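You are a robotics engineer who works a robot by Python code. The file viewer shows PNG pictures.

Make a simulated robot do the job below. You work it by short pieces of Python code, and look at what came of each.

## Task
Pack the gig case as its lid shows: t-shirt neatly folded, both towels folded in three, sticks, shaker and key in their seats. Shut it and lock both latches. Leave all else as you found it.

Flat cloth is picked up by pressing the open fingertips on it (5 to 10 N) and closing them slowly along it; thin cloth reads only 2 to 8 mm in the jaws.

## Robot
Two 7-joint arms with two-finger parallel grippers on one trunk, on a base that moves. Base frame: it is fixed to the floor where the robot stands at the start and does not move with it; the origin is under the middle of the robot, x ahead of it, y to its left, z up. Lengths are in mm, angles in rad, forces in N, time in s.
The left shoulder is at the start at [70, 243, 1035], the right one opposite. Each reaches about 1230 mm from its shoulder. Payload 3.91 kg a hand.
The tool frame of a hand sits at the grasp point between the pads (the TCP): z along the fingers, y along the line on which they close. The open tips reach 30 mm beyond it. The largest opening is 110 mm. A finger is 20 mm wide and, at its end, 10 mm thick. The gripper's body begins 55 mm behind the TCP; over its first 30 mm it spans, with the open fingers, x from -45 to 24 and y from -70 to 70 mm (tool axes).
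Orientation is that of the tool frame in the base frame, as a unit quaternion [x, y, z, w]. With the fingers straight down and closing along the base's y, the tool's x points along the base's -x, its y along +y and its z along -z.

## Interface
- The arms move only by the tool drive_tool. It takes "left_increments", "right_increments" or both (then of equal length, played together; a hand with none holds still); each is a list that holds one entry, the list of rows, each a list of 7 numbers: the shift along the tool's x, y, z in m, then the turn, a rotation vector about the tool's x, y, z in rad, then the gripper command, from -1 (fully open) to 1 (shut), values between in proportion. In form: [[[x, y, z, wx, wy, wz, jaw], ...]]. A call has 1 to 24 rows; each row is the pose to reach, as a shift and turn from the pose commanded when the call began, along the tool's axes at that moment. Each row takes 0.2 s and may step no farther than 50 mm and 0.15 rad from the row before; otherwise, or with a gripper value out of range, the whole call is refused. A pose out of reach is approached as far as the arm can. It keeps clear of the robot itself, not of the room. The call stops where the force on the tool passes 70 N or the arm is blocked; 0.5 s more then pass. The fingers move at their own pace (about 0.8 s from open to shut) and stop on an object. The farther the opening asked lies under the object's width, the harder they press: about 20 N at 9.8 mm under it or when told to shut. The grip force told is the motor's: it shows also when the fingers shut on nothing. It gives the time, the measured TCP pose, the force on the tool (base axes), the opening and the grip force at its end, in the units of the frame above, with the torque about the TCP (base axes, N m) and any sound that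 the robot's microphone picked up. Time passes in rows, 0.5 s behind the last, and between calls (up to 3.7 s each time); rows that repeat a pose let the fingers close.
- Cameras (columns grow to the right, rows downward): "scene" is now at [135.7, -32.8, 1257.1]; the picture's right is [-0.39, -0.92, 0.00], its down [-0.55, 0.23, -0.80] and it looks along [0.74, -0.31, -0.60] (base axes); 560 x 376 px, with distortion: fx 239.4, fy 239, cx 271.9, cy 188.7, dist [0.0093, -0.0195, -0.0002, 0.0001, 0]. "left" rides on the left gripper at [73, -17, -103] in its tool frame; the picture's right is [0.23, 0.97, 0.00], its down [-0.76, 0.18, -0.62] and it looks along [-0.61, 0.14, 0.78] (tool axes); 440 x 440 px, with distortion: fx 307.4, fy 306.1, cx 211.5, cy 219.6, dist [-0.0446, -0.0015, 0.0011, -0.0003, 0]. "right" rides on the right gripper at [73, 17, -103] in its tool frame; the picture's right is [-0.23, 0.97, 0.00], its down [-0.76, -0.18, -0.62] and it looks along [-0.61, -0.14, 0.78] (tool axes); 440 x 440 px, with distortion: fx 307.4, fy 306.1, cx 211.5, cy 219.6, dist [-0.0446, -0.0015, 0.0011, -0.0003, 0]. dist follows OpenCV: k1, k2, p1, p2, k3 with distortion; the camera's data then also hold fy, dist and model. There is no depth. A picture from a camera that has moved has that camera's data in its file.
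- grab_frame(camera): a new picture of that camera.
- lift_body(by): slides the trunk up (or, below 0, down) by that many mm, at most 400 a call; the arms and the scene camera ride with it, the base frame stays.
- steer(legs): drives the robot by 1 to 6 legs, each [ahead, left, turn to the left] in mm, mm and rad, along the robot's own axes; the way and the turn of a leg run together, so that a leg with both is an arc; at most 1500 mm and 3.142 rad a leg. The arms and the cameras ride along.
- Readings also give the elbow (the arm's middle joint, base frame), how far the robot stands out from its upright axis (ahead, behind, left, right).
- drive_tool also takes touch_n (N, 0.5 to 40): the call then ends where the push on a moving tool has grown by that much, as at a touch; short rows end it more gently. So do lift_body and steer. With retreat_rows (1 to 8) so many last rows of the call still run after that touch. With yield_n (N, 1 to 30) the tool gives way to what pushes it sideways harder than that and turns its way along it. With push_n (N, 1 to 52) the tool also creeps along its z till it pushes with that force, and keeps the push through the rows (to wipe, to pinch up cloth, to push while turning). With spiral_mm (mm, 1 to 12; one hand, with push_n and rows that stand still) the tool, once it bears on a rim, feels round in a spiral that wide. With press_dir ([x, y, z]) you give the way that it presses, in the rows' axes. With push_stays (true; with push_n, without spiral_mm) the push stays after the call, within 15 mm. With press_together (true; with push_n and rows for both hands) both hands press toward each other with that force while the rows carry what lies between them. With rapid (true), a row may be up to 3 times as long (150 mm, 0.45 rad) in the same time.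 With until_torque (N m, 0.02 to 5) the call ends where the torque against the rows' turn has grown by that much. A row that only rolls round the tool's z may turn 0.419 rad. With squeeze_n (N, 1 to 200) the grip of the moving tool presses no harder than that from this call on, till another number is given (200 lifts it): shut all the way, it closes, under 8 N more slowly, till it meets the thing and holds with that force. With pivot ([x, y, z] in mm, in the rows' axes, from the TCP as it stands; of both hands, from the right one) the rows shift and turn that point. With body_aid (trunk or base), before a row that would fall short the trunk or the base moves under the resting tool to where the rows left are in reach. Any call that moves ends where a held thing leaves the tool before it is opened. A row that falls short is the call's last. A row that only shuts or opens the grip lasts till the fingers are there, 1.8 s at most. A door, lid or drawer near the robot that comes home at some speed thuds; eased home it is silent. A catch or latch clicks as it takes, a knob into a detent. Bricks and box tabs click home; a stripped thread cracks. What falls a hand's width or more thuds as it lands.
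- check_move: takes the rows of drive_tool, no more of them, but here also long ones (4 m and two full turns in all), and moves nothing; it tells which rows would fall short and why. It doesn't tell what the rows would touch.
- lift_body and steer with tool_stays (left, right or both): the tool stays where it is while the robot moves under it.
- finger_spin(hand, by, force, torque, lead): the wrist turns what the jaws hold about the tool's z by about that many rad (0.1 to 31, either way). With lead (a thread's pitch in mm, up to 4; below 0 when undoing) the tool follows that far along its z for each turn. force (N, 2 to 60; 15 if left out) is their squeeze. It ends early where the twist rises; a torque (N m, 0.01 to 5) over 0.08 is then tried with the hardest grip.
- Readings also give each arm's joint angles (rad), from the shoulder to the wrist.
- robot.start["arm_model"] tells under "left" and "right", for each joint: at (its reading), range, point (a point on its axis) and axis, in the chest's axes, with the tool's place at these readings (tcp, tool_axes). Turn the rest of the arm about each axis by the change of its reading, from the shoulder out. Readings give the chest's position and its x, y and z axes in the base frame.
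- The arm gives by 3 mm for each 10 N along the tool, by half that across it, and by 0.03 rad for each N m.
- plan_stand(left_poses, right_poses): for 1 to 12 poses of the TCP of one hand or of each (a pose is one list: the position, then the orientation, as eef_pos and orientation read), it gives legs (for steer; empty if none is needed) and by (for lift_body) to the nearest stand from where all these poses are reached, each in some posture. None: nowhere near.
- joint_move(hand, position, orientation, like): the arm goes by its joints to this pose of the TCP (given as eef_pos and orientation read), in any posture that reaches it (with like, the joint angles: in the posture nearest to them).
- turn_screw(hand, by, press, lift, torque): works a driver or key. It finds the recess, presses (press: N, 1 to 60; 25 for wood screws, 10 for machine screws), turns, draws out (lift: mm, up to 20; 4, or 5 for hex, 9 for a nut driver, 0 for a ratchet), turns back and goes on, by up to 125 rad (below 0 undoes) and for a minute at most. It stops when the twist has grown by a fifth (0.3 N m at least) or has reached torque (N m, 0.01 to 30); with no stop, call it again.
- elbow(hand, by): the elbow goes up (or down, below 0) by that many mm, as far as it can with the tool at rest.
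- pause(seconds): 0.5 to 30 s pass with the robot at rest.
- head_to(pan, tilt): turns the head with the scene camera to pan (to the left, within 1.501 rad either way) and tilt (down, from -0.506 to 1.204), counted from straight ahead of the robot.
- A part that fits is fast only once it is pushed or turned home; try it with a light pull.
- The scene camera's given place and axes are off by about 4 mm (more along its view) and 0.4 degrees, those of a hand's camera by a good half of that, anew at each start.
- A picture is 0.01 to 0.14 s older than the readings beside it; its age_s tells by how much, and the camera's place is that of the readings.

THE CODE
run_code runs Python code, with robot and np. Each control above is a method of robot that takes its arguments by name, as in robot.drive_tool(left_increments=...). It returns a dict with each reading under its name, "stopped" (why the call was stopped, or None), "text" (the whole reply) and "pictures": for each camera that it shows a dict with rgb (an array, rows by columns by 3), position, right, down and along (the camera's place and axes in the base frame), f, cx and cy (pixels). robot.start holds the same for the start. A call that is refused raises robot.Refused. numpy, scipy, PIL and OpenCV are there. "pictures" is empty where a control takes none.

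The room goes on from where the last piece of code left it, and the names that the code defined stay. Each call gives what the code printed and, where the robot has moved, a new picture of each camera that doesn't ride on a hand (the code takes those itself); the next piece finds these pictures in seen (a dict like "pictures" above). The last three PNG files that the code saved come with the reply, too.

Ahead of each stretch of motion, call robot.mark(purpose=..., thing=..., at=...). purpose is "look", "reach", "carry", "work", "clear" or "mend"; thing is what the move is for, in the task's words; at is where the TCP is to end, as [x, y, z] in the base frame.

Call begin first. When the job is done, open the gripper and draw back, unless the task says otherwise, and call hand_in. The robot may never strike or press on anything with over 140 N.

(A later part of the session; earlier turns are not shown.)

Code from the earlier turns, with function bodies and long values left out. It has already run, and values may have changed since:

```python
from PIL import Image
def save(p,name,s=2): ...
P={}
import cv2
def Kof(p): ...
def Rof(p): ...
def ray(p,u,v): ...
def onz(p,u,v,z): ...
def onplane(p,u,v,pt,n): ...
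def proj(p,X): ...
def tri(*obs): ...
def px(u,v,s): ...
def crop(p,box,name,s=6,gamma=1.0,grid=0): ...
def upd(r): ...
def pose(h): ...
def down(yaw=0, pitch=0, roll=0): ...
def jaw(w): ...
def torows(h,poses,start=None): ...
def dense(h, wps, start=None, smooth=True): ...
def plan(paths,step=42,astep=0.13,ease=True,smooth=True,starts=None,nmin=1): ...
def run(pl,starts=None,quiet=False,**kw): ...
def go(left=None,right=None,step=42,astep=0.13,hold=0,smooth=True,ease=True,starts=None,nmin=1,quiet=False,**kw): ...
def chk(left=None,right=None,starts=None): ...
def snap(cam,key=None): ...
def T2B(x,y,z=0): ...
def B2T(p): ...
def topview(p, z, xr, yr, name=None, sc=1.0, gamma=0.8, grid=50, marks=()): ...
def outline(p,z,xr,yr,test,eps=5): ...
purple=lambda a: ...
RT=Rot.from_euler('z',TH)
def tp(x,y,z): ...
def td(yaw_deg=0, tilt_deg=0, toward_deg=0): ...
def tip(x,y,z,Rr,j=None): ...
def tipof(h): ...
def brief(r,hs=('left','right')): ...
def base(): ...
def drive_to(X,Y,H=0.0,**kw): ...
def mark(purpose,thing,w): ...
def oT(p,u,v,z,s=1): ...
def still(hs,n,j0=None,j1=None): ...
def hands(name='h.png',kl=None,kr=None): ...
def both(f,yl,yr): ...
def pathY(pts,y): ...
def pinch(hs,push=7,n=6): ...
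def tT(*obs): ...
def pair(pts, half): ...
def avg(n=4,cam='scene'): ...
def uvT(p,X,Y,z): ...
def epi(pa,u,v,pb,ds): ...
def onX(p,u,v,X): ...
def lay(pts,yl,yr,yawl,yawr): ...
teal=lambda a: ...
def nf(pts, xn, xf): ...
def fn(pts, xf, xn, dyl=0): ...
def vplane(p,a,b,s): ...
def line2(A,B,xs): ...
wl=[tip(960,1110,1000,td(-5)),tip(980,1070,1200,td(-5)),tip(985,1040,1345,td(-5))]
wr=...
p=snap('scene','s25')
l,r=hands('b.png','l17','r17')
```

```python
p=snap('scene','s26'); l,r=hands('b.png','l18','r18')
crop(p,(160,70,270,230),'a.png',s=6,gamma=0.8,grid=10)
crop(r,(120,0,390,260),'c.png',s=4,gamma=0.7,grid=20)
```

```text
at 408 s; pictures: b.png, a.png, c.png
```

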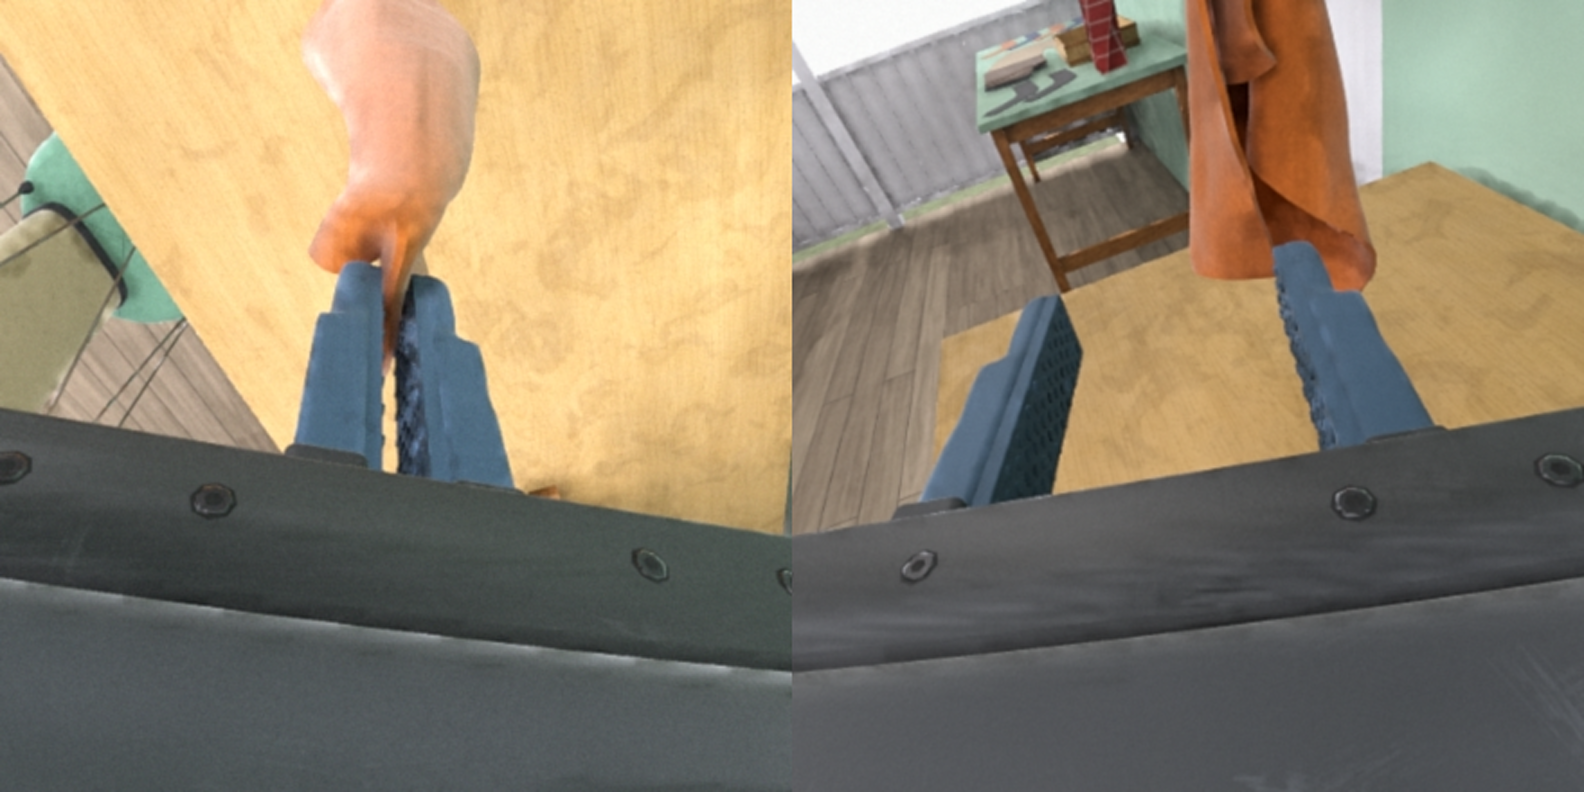

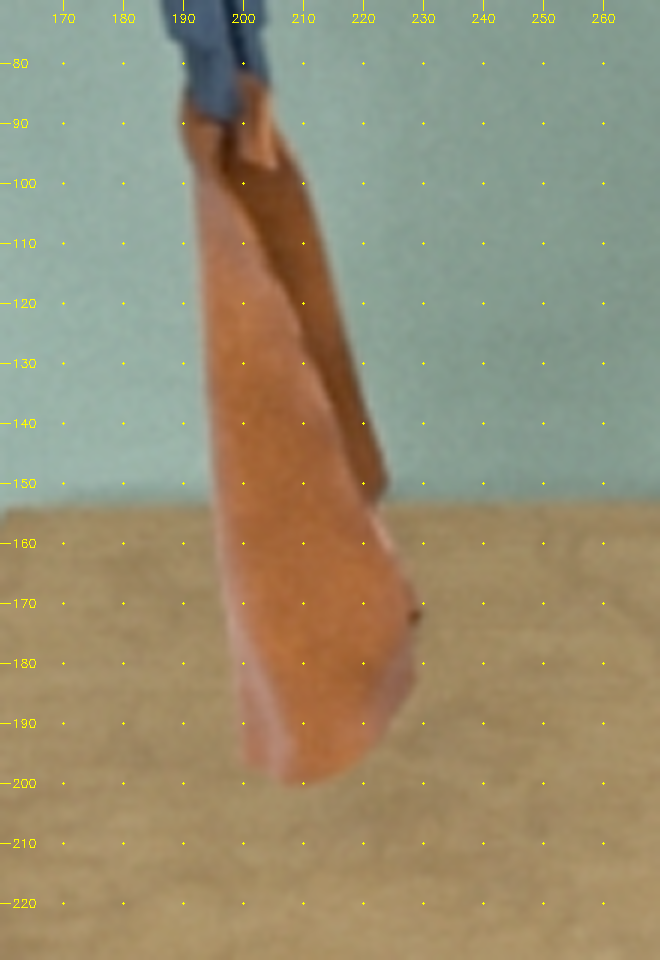

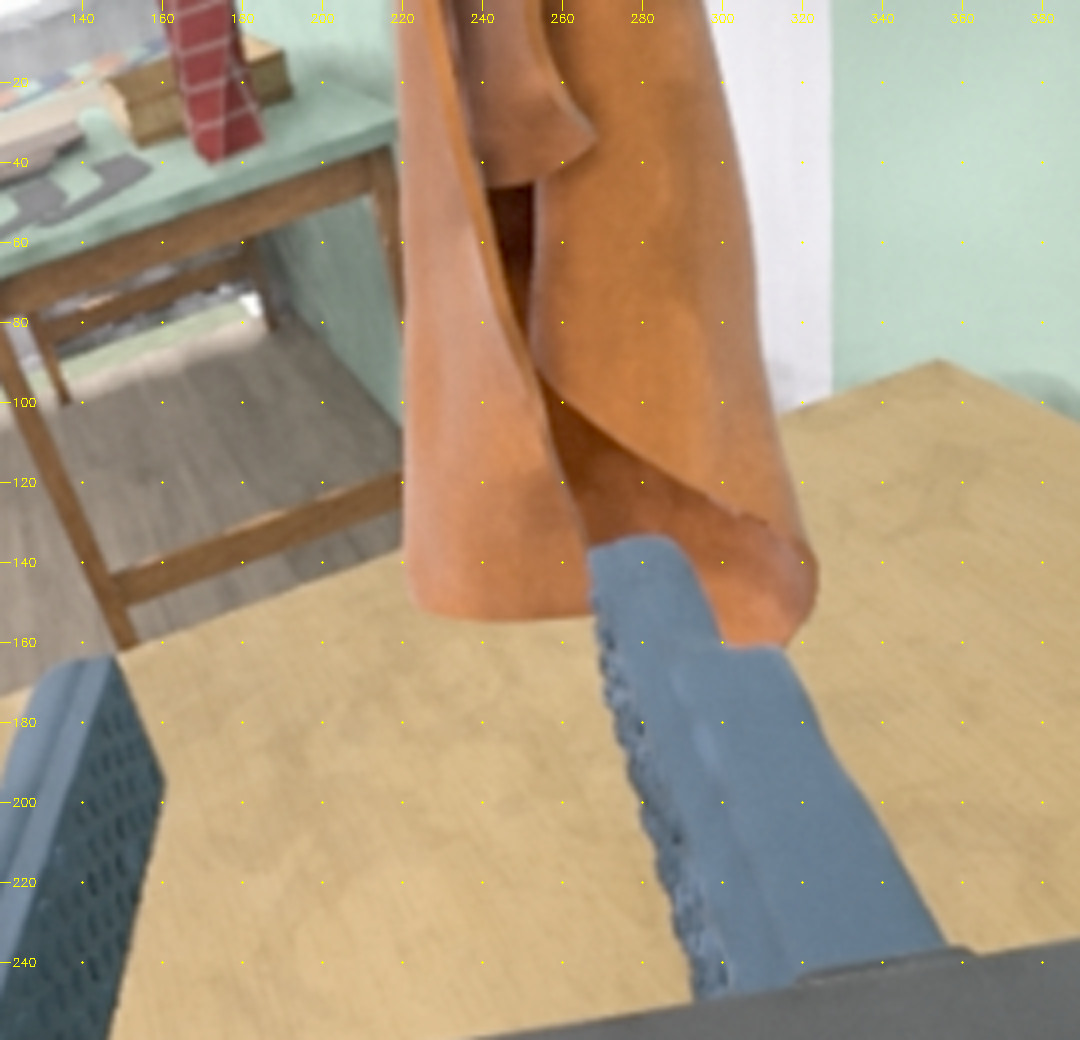

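```python
p=avg(4,'scene'); P['s27']=p; r=avg(3,'right'); P['r19']=r
crop(p,(185,130,245,210),'a.png',s=12,gamma=0.8,grid=5)
crop(r,(200,0,340,180),'c.png',s=6,gamma=0.7,grid=10)
print(tT((p,224,150),(r,268,35)))
for uv in ((229,182),(229,172),(224,162),(222,193),(210,200),(200,197)):
    print(uv); o,d=ray(p,*uv)
    for t in np.arange(780,1000,30): 
        X=o+d*t; print('   ',B2T(X),proj(r,X)[0])
```

```text
([997.4, 1007.9, 1134.6], [6.2, 6.2])
(229, 182)
    [ 935.4  994.3 1062.1] [230.6 121.6]
    [ 956.4  999.4 1041.3] [249.9 130.5]
    [ 977.4 1004.6 1020.5] [267.2 138.5]
    [ 998.4 1009.7  999.7] [282.8 145.8]
    [1019.4 1014.9  979. ] [296.9 152.3]
    [1040.4 1020.   958.2] [309.7 158.3]
    [1061.4 1025.2  937.4] [321.4 163.8]
    [1082.5 1030.3  916.6] [332.1 168.9]
(229, 172)
    [ 957.5  993.8 1085.3] [246.4  94.4]
    [ 979.3  999.  1065.4] [266.3 104.1]
    [1001.2 1004.1 1045.5] [284.  112.9]
    [1023.1 1009.2 1025.6] [299.9 120.8]
    [1044.9 1014.3 1005.7] [314.3 128.1]
    [1066.8 1019.5  985.8] [327.4 134.7]
    [1088.6 1024.6  965.9] [339.3 140.7]
    [1110.5 1029.7  946. ] [350.2 146.2]
(224, 162)
    [ 976.4 1008.5 1111. ] [254.5  59.7]
    [ 999.  1014.2 1092.1] [274.4  70.2]
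    [1021.6 1019.9 1073.2] [292.2  79.7]
    [1044.2 1025.6 1054.3] [308.2  88.2]
    [1066.7 1031.3 1035.4] [322.7  96. ]
    [1089.3 1037.  1016.5] [335.8 103.1]
    [1111.9 1042.7  997.6] [347.7 109.6]
    [1134.5 1048.4  978.7] [358.6 115.6]
(222, 193)
    [ 907.3 1016.1 1040.7] [205.8 139.3]
    [ 927.2 1022.1 1019.1] [224.  147.2]
    [ 947.1 1028.1  997.5] [240.3 154.3]
    [ 967.1 1034.   975.9] [255.1 160.8]
    [ 987.  1040.   954.2] [268.6 166.7]
    [1006.9 1046.   932.6] [280.8 172. ]
    [1026.8 1052.   911. ] [292. 177.]
    [1046.8 1058.   889.4] [302.3 181.5]
(210, 200)
    [ 885.4 1052.1 1032.1] [184.1 139.2]
    [ 904.5 1059.5 1010.2] [201.1 146.5]
    [ 923.6 1066.9  988.3] [216.5 153. ]
    [ 942.7 1074.3  966.3] [230.4 158.9]
    [ 961.8 1081.6  944.4] [243.2 164.4]
    [ 980.8 1089.   922.5] [254.8 169.4]
    [ 999.9 1096.4  900.5] [265.5 173.9]
    [1019.  1103.7  878.6] [275.3 178.2]
(200, 197)
    [ 887.3 1081.3 1044.5] [178.3 121.4]
    [ 906.5 1089.8 1023. ] [194.8 128.6]
    [ 925.6 1098.3 1001.5] [209.7 135.1]
    [ 944.8 1106.7  980.1] [223.3 141.1]
    [ 964.  1115.2  958.6] [235.7 146.5]
    [ 983.1 1123.7  937.2] [247.  151.5]
    [1002.3 1132.2  915.7] [257.4 156.1]
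    [1021.5 1140.7  894.2] [267.  160.4]
at 410 s; pictures: a.png, c.png
```

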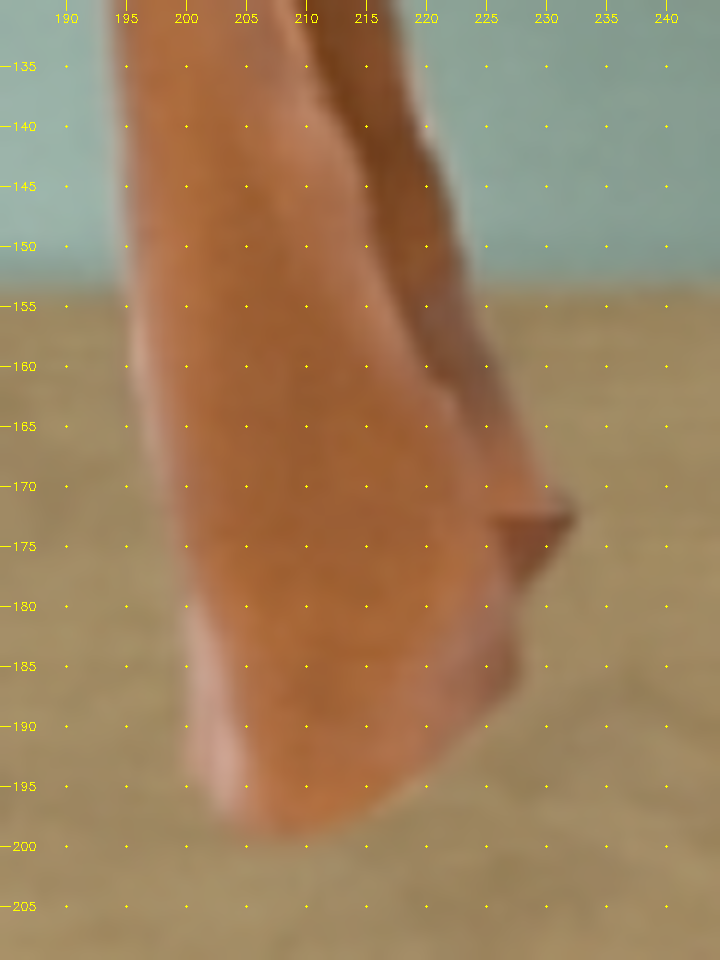

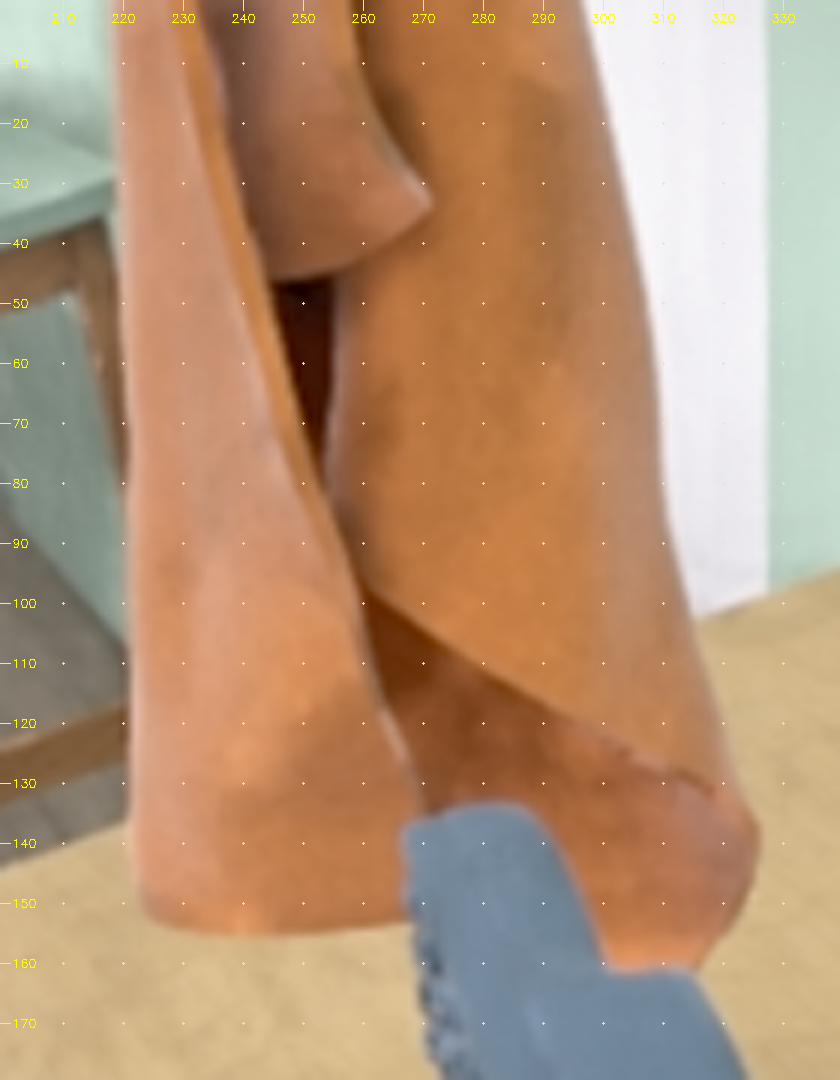

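```python
def curve_tri(pa,A,pb,Bc):
    Bc=np.array(Bc,float); t=np.linspace(0,len(Bc)-1,400); Bd=np.stack([np.interp(t,np.arange(len(Bc)),Bc[:,k]) for k in (0,1)],1)
    for uv in A:
        o,d=ray(pa,*uv); ts=np.arange(60,1400,1.0); X=o+ts[:,None]*d; q=proj(pb,X)
        dd=np.linalg.norm(q[:,None,:]-Bd[None],axis=2).min(1); i=np.nanargmin(dd); print('  ',uv,B2T(X[i]),round(dd[i],1),q[i])
curve_tri(P['s27'],[(228,186),(227,178),(224.5,170),(222,163),(217,153)],P['r19'],[(277,153),(269,133),(264,117),(259,97),(253,75),(246,50),(238,20)])
RG=td(-90+17,86,107)
print((RT.inv()*RG).as_matrix().round(2))
w=[tip(960,880,1060,td(-85,86,95),jaw(58)),tip(997,955,1024,RG,jaw(58))]
r=chk(right=w)
if 'every row' in r['text']:
    mark('reach','orange towel',tip(972,1036,1024,RG))
    go(right=w)
p=snap('scene','s28'); r=snap('right','r20')
crop(p,(185,130,285,230),'a.png',s=9,gamma=0.8,grid=10)
crop(r,(80,0,360,260),'c.png',s=4,gamma=0.7,grid=20)
```

```text
(228, 186) [ 990.6 1014.   987.3] 1.7 [276.5 154.6]
   (227, 178) [ 980.5 1009.6 1036.7] 0.2 [266.4 123.8]
   (224.5, 170) [ 976.  1011.7 1077.3] 0.2 [257.5  90.9]
   (222, 163) [ 972.7 1014.5 1110.1] 0.2 [249.1  60.6]
   (217, 153) [ 973.1 1023.8 1149.5] 3.4 [239.8  17.1]
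[[-0.   1.  -0.3]
 [ 0.1  0.3  0.9]
 [ 1.   0.  -0.1]]
every row is in reach
t=412.5 stopped=None
 right tipT [ 998.3  955.1 1024. ] zdir [(-0.29), (0.95), (-0.08)] xdir [(-0.02), (0.07), (1.0)] F_T [-0.1  1.5  0.4] Tq [0.0, -0.08, 0.09] w 58.0 g 0.0 elbowT [ 807.  409. 1332.] j [1.482, 0.45, -2.122, 1.457, 0.375, 0.934, -2.276]
 right joints allow a turn about the tool's z of: [5.585, -1.571]
at 413 s; pictures: scene, a.png, c.png
```

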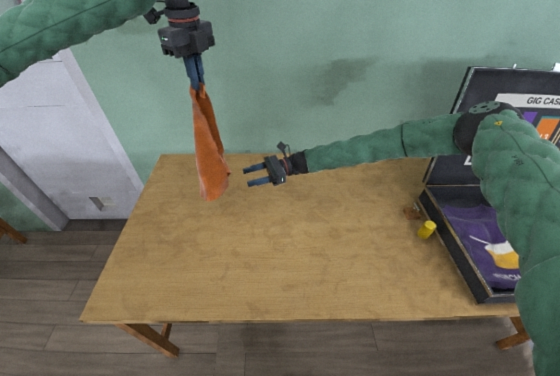

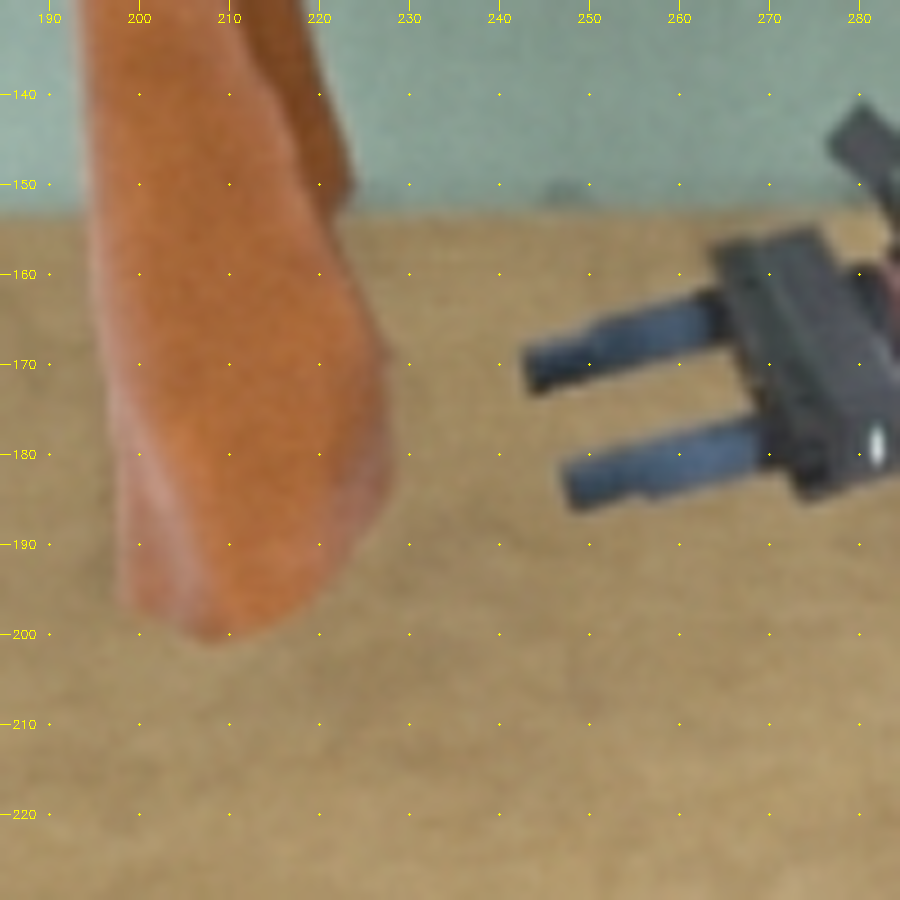

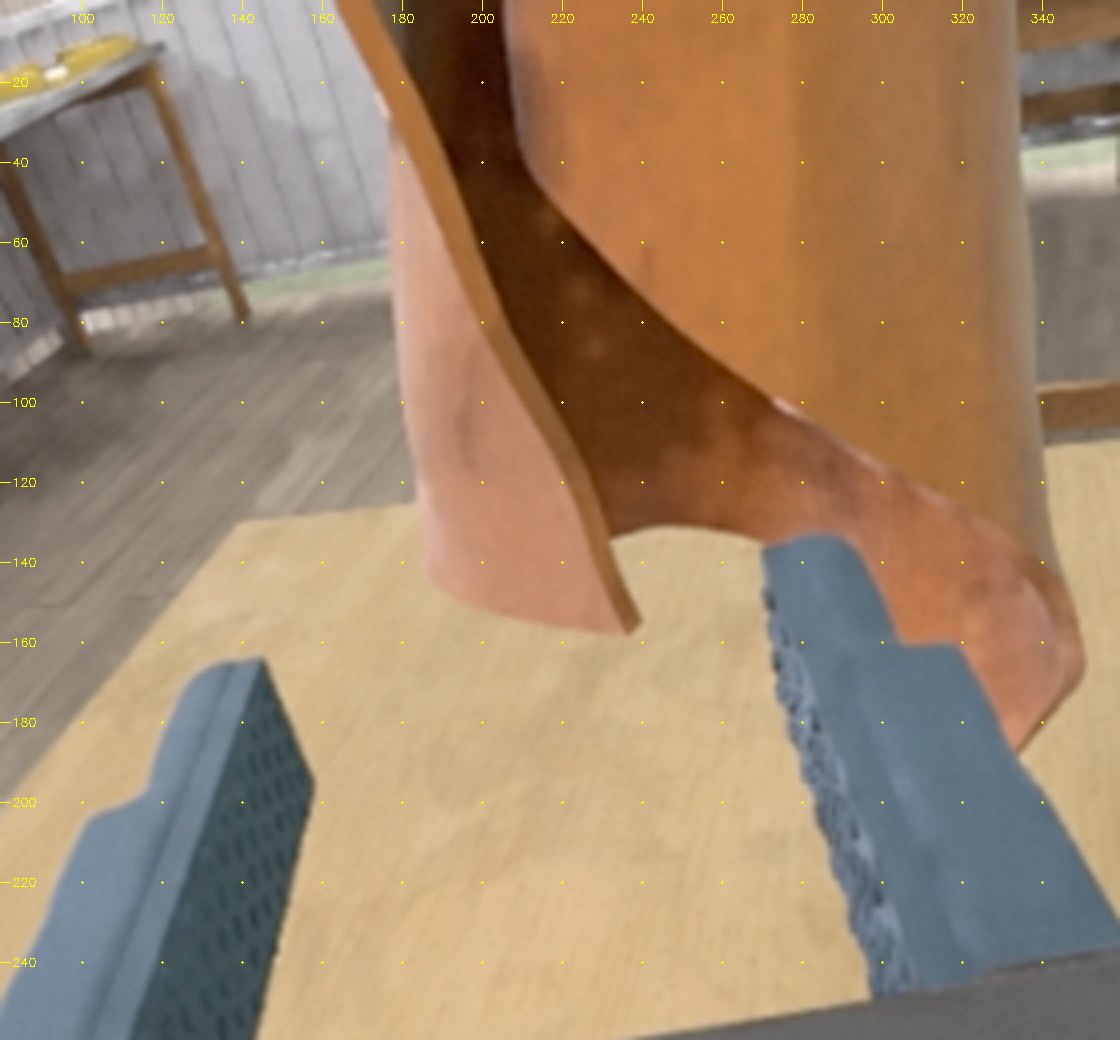

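```python
p=avg(3,'scene'); r=snap('right','r21'); P['s29']=p
crop(p,(195,150,255,210),'a.png',s=14,gamma=0.8,grid=5)
crop(r,(140,40,320,220),'c.png',s=5,gamma=0.7,grid=10)
print(tT((P['s28'],227.5,185),(P['r20'],238,157)))
curve_tri(P['s28'],[(228,181),(227.5,175),(226.5,168)],P['r20'],[(238,157),(230,137),(220,110),(203,80),(190,48),(175,15)])
curve_tri(P['s28'],[(224,190),(220,195),(215,199)],P['r20'],[(238,157),(220,156),(200,151),(188,145)])
```

```text
([992.5, 1016.6, 990.5], [0.4, 0.4])
   (228, 181) [ 991.  1012.  1012.5] 0.4 [228.6 132.1]
   (227.5, 175) [ 984.5 1008.3 1047.4] 0.3 [204.6  82.3]
   (226.5, 168) [ 978.7 1005.9 1084.1] 0.9 [174.7  14.1]
   (224, 190) [ 973.4 1027.6  985.2] 0.1 [218.2 155.5]
   (220, 195) [ 946.1 1037.3  989. ] 1.0 [188.3 146.3]
   (215, 199) [ 936.7 1054.7  979. ] 1.0 [188.1 146.1]
at 417 s; pictures: a.png, c.png
```

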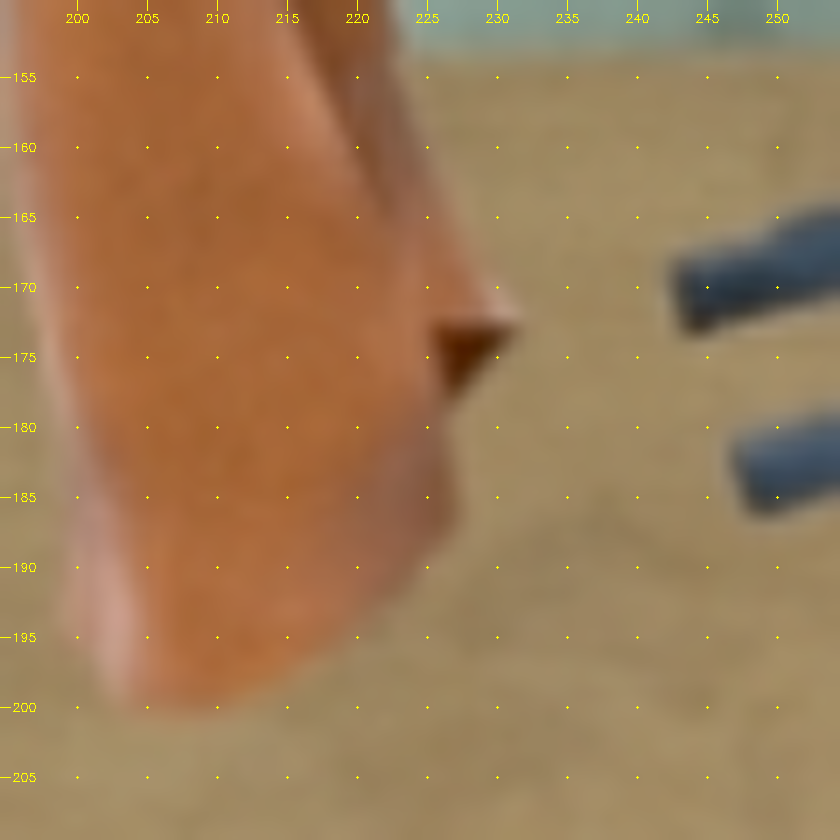

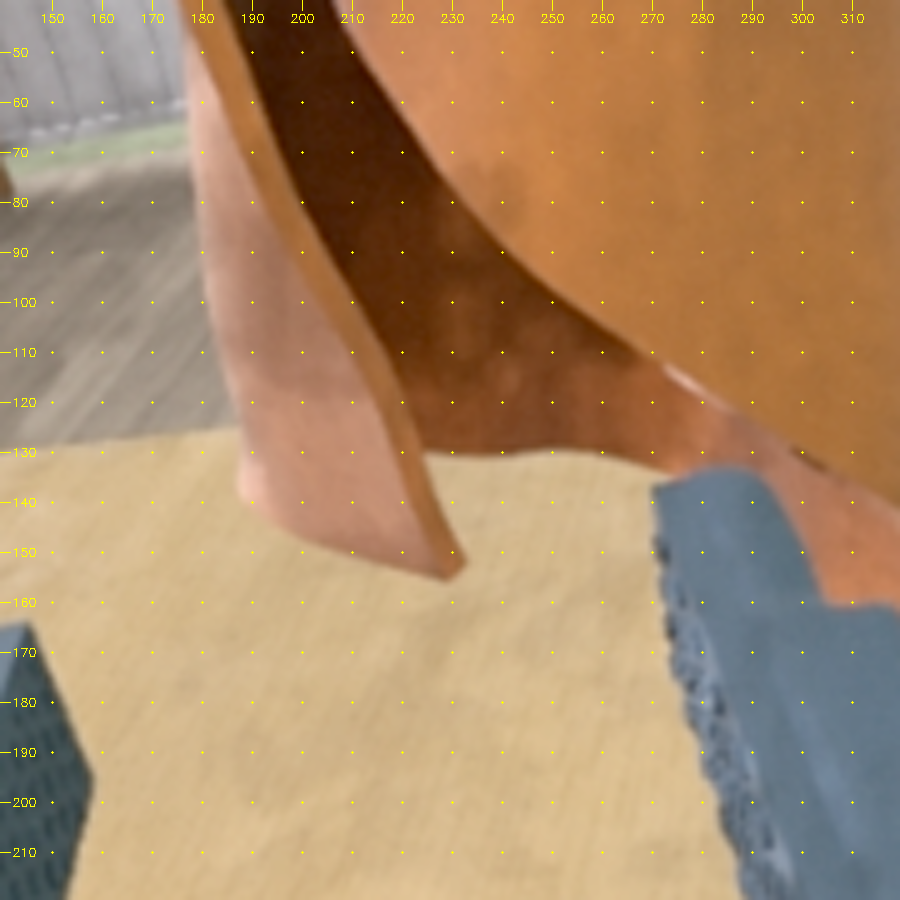

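```python
RG=td(-90+22,86,112)
w=[tip(990,992,1012,RG,jaw(56)),tip(972,1041,1009,RG,jaw(50))]
r=chk(right=w)
if 'every row' in r['text']:
    go(right=w,step=30,quiet=True)
    P['r22']=snap('right')
    r=upd(robot.drive_tool(**still(('right',),3,None,1.0))); brief(r,('right',))
p=snap('scene','s30'); r=snap('right','r23')
crop(p,(175,130,285,230),'a.png',s=8,gamma=0.8,grid=10)
Image.fromarray(cv2.resize(np.hstack([P['r22']['rgb'],r['rgb']]).astype(np.uint8),None,fx=1.8,fy=1.8,interpolation=cv2.INTER_CUBIC)).save('b.png')
```

```text
every row is in reach
t=425.2 stopped=None
 right tipT [ 971.6 1041.4 1009. ] zdir [(-0.37), (0.93), (-0.07)] xdir [(-0.03), (0.06), (1.0)] F_T [-0.   1.3  0.6] Tq [-0.02, -0.1, 0.1] w 3.6 g 19.5 elbowT [ 827.  477. 1311.] j [1.445, 0.316, -2.105, 1.401, 0.368, 0.93, -2.279]
 right joints allow a turn about the tool's z of: [5.585, -1.571]
at 426 s; pictures: scene, a.png, b.png
```

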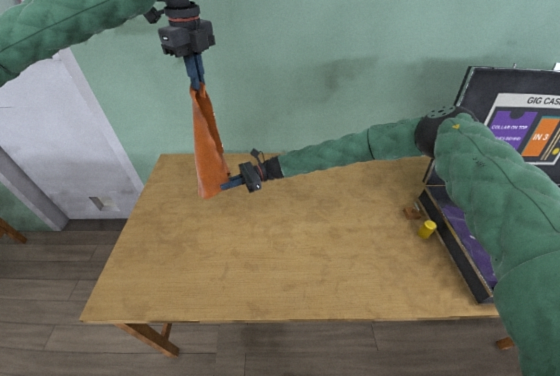

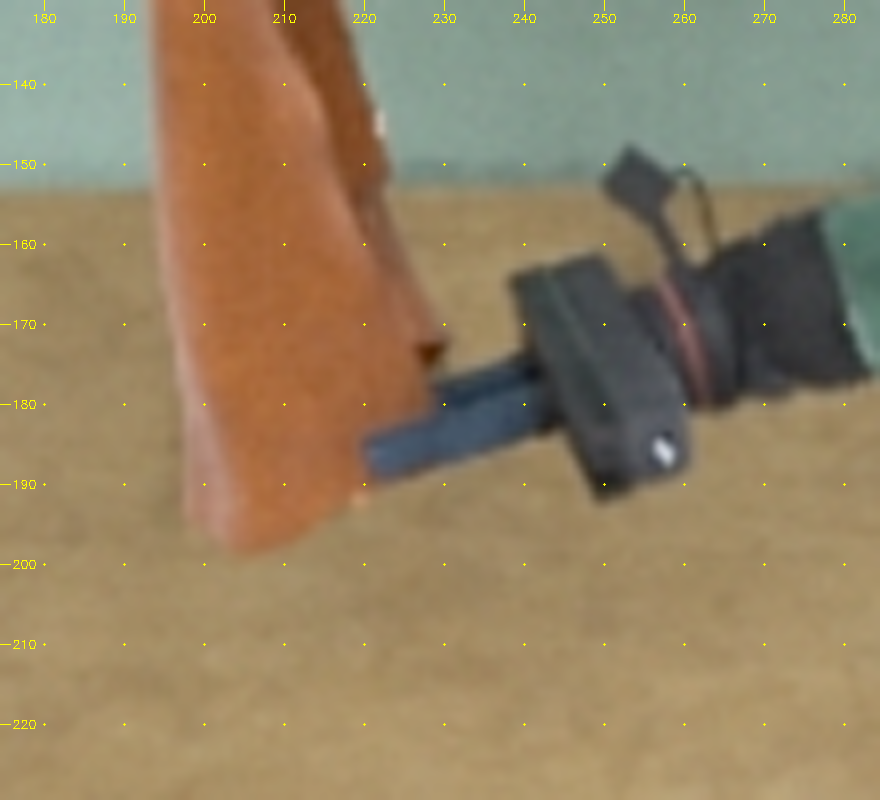

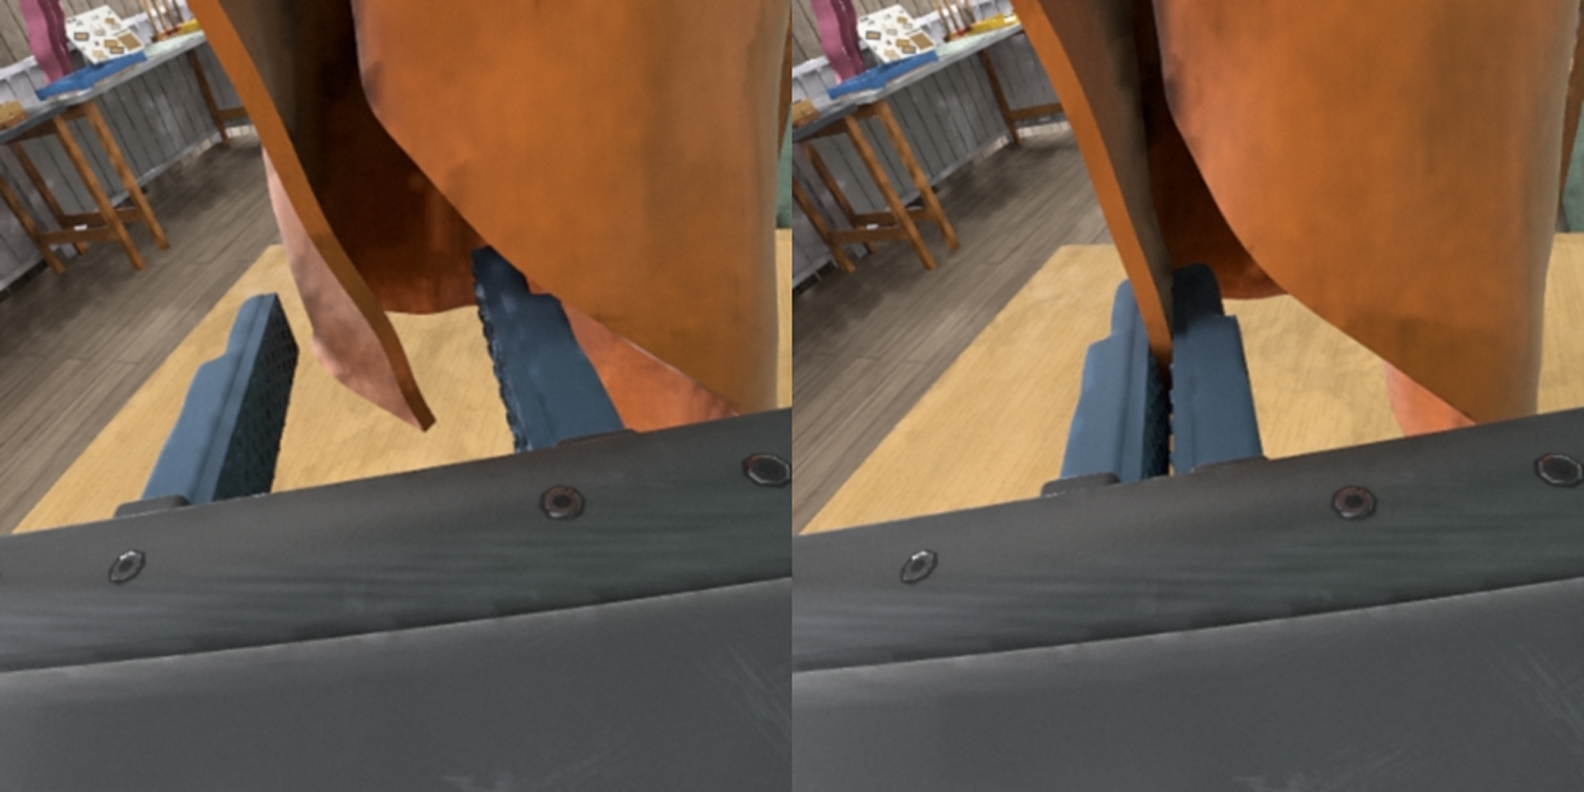

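```python
def arcw(xe,ze,yawr_end,span=342):
    L=[];Rr=[]
    for f in (0.2,0.4,0.6,0.8,1.0):
        th=np.radians(90*f); s=334+(span-334)*f
        X=978+(xe-978)*f; zr=1009+(ze-1009)*min(1,f*1.25); yl=1040+(1025-1040)*f
        L.append(tip(X+7*(1-f),yl,zr+s*np.cos(th),td(-125+215*f)))
        yw=-68+(yawr_end+68)*f
        Rr.append(tip(X-6*(1-f),yl-s*np.sin(th),zr,td(yw,86*(1-f),yw+180)))
    return dict(left=L,right=Rr)
for xe,ze,yw in ((720,1100,-90),(720,1100,-100),(760,1100,-105)):
    W=arcw(xe,ze,yw); r=chk(**W)
    if 'every row' in r['text']: print(xe,ze,yw); break
```

```text
left hand would fall short: row 5 (row 5: joint 7 at its end (1 is at the shoulder); short by 3.0 mm and 0.14 rad; another posture of the arm reaches the last pose; with body_aid the robot looks for a place from which the rows are in reach)
left hand would fall short: row 5 (row 5: joint 7 at its end (1 is at the shoulder); short by 3.0 mm and 0.14 rad; another posture of the arm reaches the last pose; with body_aid the robot looks for a place from which the rows are in reach)
left hand would fall short: row 5 (row 5: joint 7 at its end (1 is at the shoulder); short by 5.0 mm and 0.227 rad; another posture of the arm reaches the last pose; with body_aid the robot looks for a place from which the rows are in reach)
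at 426 s; pictures: scene
```

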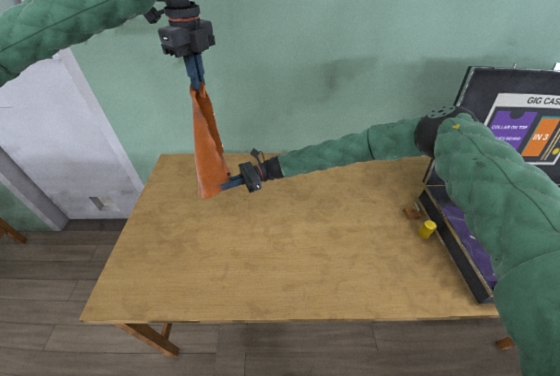

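```python
def arcw(xe,ze,yawl_end,yawr_end,ye=1060,span=342):
    L=[];Rr=[]
    for f in (0.2,0.4,0.6,0.8,1.0):
        th=np.radians(90*f); s=334+(span-334)*f
        X=978+(xe-978)*f; zr=1009+(ze-1009)*min(1,f*1.25); yl=1040+(ye-1040)*f
        L.append(tip(X+7*(1-f),yl,zr+s*np.cos(th),td(-125+(yawl_end+125)*f)))
        yw=-68+(yawr_end+68)*f
        Rr.append(tip(X-6*(1-f),yl-s*np.sin(th),zr,td(yw,86*(1-f),yw+180)))
    return dict(left=L,right=Rr)
ok=False
for xe,ze,yl_,yr_ in ((720,1100,72,-90),(720,1100,65,-95),(720,1100,60,-100)):
    W=arcw(xe,ze,yl_,yr_); D=lay([(800,180,15,180,None),(930,50,26,180,None),(1050,14,26,180,None)],1060,705,yl_,yr_)
    r=chk(left=W['left']+D['left'],right=W['right']+D['right'])
    if 'every row' in r['text']: print(xe,ze,yl_,yr_); ok=True; break
if ok:
    mark('work','orange towel',W['right'][-1])
    go(**W,astep=0.148)
```

```text
left hand would fall short: row 5, 6, 7, 8 (row 5: joint 3, 4, 7 at its end (1 is at the shoulder); short by 9.0 mm and 0.489 rad; another posture of the arm reaches the last pose; with body_aid the robot looks for a place from which the rows are in reach)
left hand would fall short: row 5, 6, 7, 8 (row 5: joint 7 at its end (1 is at the shoulder); short by 14.0 mm and 0.681 rad; another posture of the arm reaches the last pose; with body_aid the robot looks for a place from which the rows are in reach)
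left hand would fall short: row 5, 6, 7, 8 (row 5: joint 7 at its end (1 is at the shoulder); short by 16.0 mm and 0.75 rad; another posture of the arm reaches the last pose; with body_aid the robot looks for a place from which the rows are in reach)
at 426 s; pictures: scene
```

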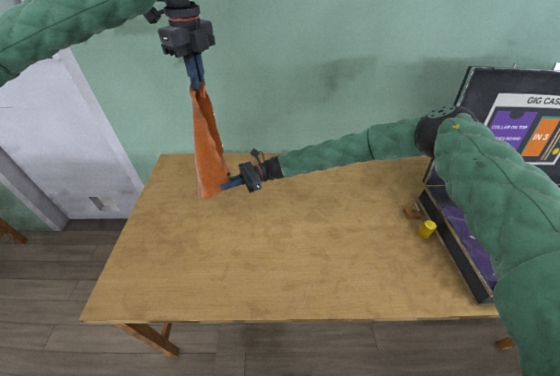

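```python
def torows(h,poses,start=None):
    p0,R0=start if start is not None else pose(h); rows=[]; prev=np.zeros(3)
    for p,Rr,j in poses:
        rv=(R0.inv()*Rr).as_rotvec(); n=np.linalg.norm(rv)
        if n>1e-6:
            alt=rv*(1-2*np.pi/n)
            if np.linalg.norm(alt-prev)<np.linalg.norm(rv-prev): rv=alt
        prev=rv
        rows.append([*map(float,R0.inv().apply(np.array(p,float)-p0)/1000),*map(float,rv),float(j)])
    return rows
ok=False
for xe,ze,yl_,yr_ in ((720,1100,85,-90),(720,1100,75,-95),(720,1100,65,-100)):
    W=arcw(xe,ze,yl_,yr_); D=lay([(800,180,15,180,None),(930,50,26,180,None),(1050,14,26,180,None)],1060,705,yl_,yr_)
    r=chk(left=W['left']+D['left'],right=W['right']+D['right'])
    if 'every row' in r['text']: print(xe,ze,yl_,yr_); ok=True; break
if ok:
    mark('work','orange towel',W['right'][-1])
    go(**W,astep=0.148)
```

```text
every row is in reach
720 1100 85 -90
t=433.0 stopped=None
 left tipT [ 719.6 1058.7 1101.1] zdir [(-0.0), (0.0), (-1.0)] xdir [(-0.09), (-1.0), (-0.0)] F_T [ 0.2 -0.2 -0.5] Tq [0.02, 0.02, -0.02] w 6.1 g 6.2 elbowT [ 625. 1549. 1374.] j [1.517, 1.035, -1.696, 2.494, 1.41, -1.491, 2.957]
 right tipT [ 718.8  718.2 1101.7] zdir [(-0.0), (-0.0), (-1.0)] xdir [(0.0), (1.0), (-0.0)] F_T [0.  0.6 0.8] Tq [-0.08, -0.01, 0.07] w 3.6 g 20.5 elbowT [ 694.  341. 1658.] j [2.231, 0.576, -2.477, 2.47, -1.585, 0.852, 0.07]
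 left joints allow a turn about the tool's z of: [5.934, 0.0] | right joints allow a turn about the tool's z of: [2.967, -2.967]
at 433 s; pictures: scene
```

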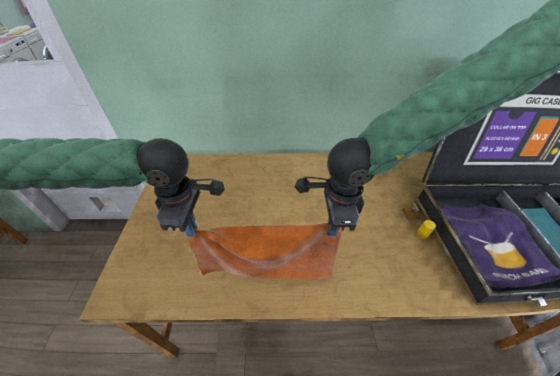

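```python
p=snap('scene','s31'); l,r=hands('b.png','l24','r24')
crop(p,(165,195,365,300),'a.png',s=6,gamma=0.8,grid=10)
r_=robot.pause(seconds=0.5) if False else None
for uv in ((203,275),(331,279),(265,279)):
    print(B2T(onX(p,*uv,720)) if True else '')
```

```text
[917.7 919.5 853.5]
[835.8 509.  816. ]
[878.9 724.8 819.5]
at 436 s; pictures: b.png, a.png
```

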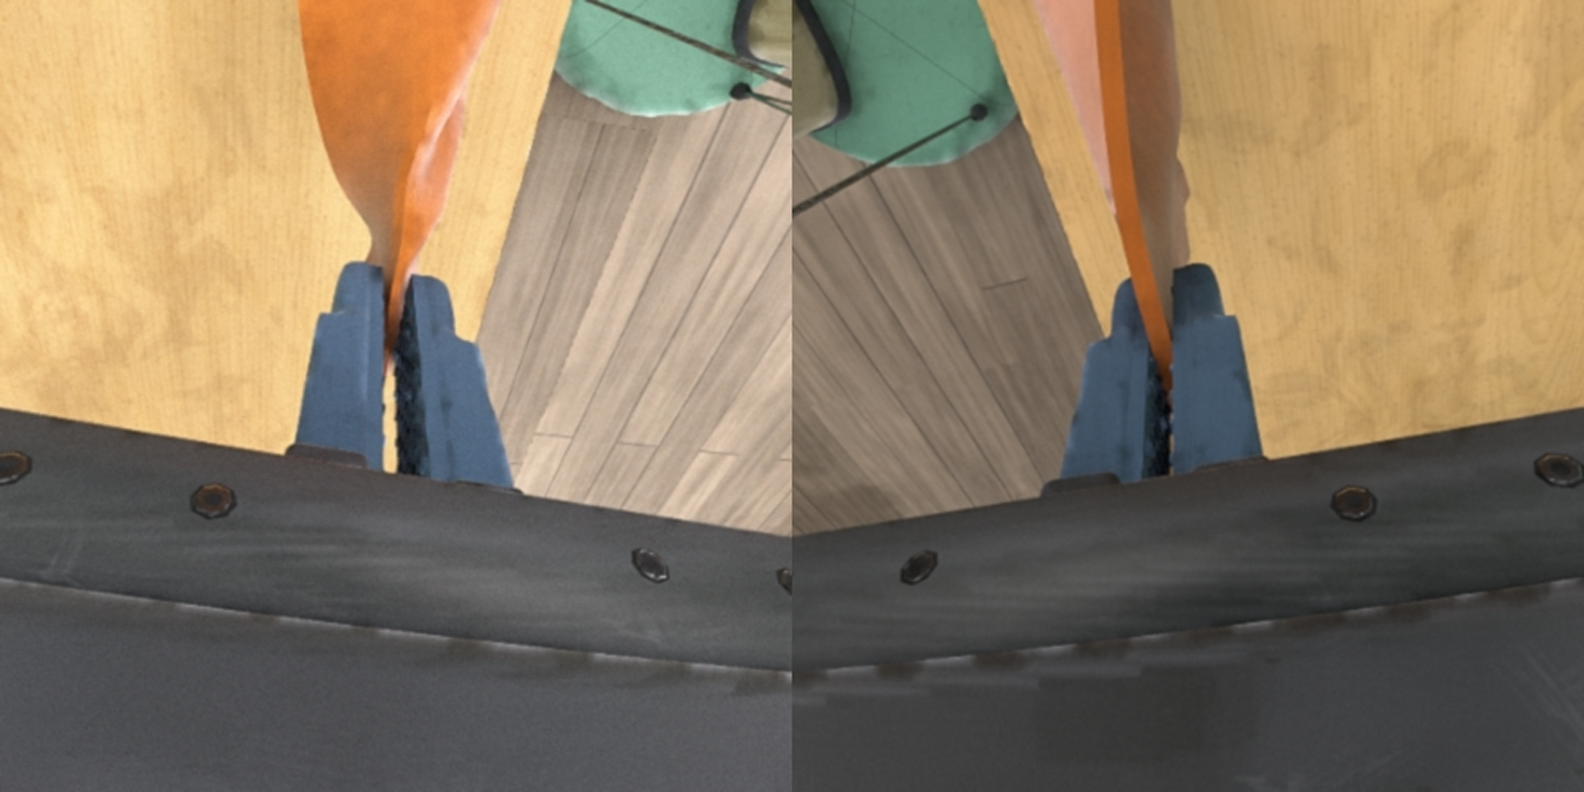

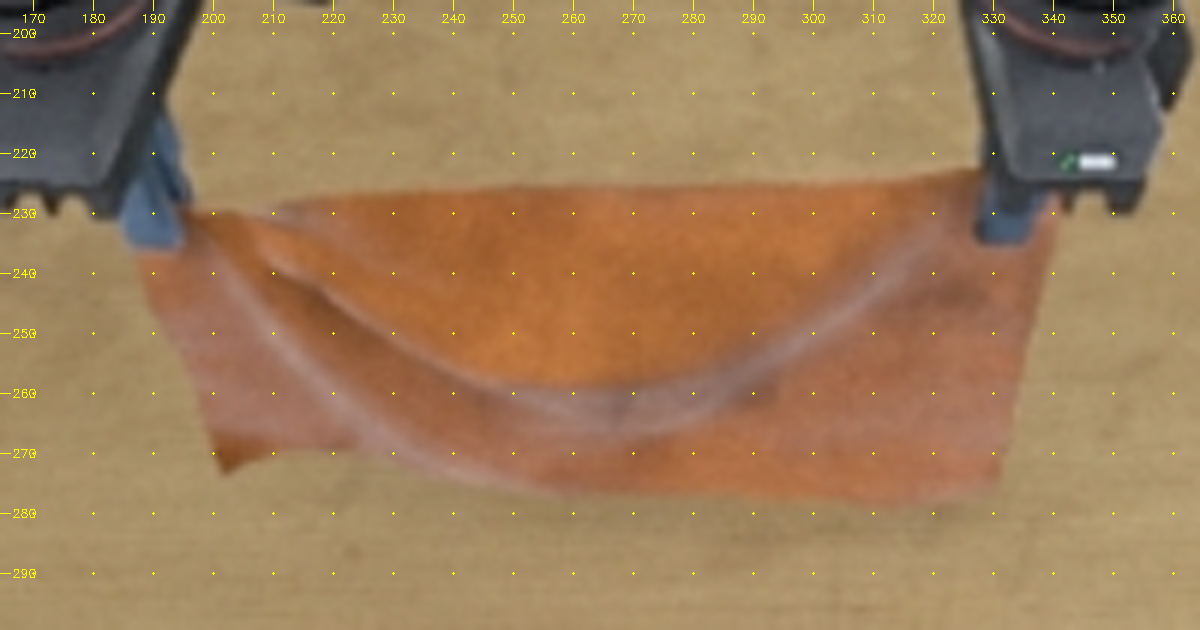

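```python
pts=[(722,280,0,180,None),(745,243,6,180,None),(800,180,14,180,None),(865,112,20,180,None),(935,52,26,180,None),(1000,20,26,180,None),(1045,14,26,180,None)]
D=lay(pts,1066,701,76,-90)
r=chk(**D)
if 'every row' in r['text']:
    mark('work','orange towel',D['right'][-1])
    go(**D,step=32)
p=snap('scene','s32'); topview(p,806,(700,1150),(600,1160),'a.png',sc=1.8); hands('b.png','l25','r25')
```

```text
every row is in reach
t=439.8 stopped=None
 left tipT [1046.  1066.1  816.1] zdir [(-0.43), (-0.0), (-0.9)] xdir [(-0.21), (-0.97), (0.11)] F_T [-0.2 -0.8  0. ] Tq [-0.04, 0.05, 0.01] w 6.1 g 6.2 elbowT [ 771. 1348. 1234.] j [1.244, 0.543, -1.747, 1.223, 1.707, -1.487, 2.005]
 right tipT [1046.4  702.2  814.9] zdir [(-0.43), (0.0), (-0.9)] xdir [(-0.0), (1.0), (0.0)] F_T [-0.1  1.1  1.3] Tq [-0.07, -0.09, 0.08] w 3.6 g 20.1 elbowT [ 810.  431. 1300.] j [1.419, 0.408, -2.087, 1.194, -1.168, 1.314, -0.918]
 left joints allow a turn about the tool's z of: [4.887, -1.047] | right joints allow a turn about the tool's z of: [4.014, -2.094]
at 440 s; pictures: scene, a.png, b.png
```

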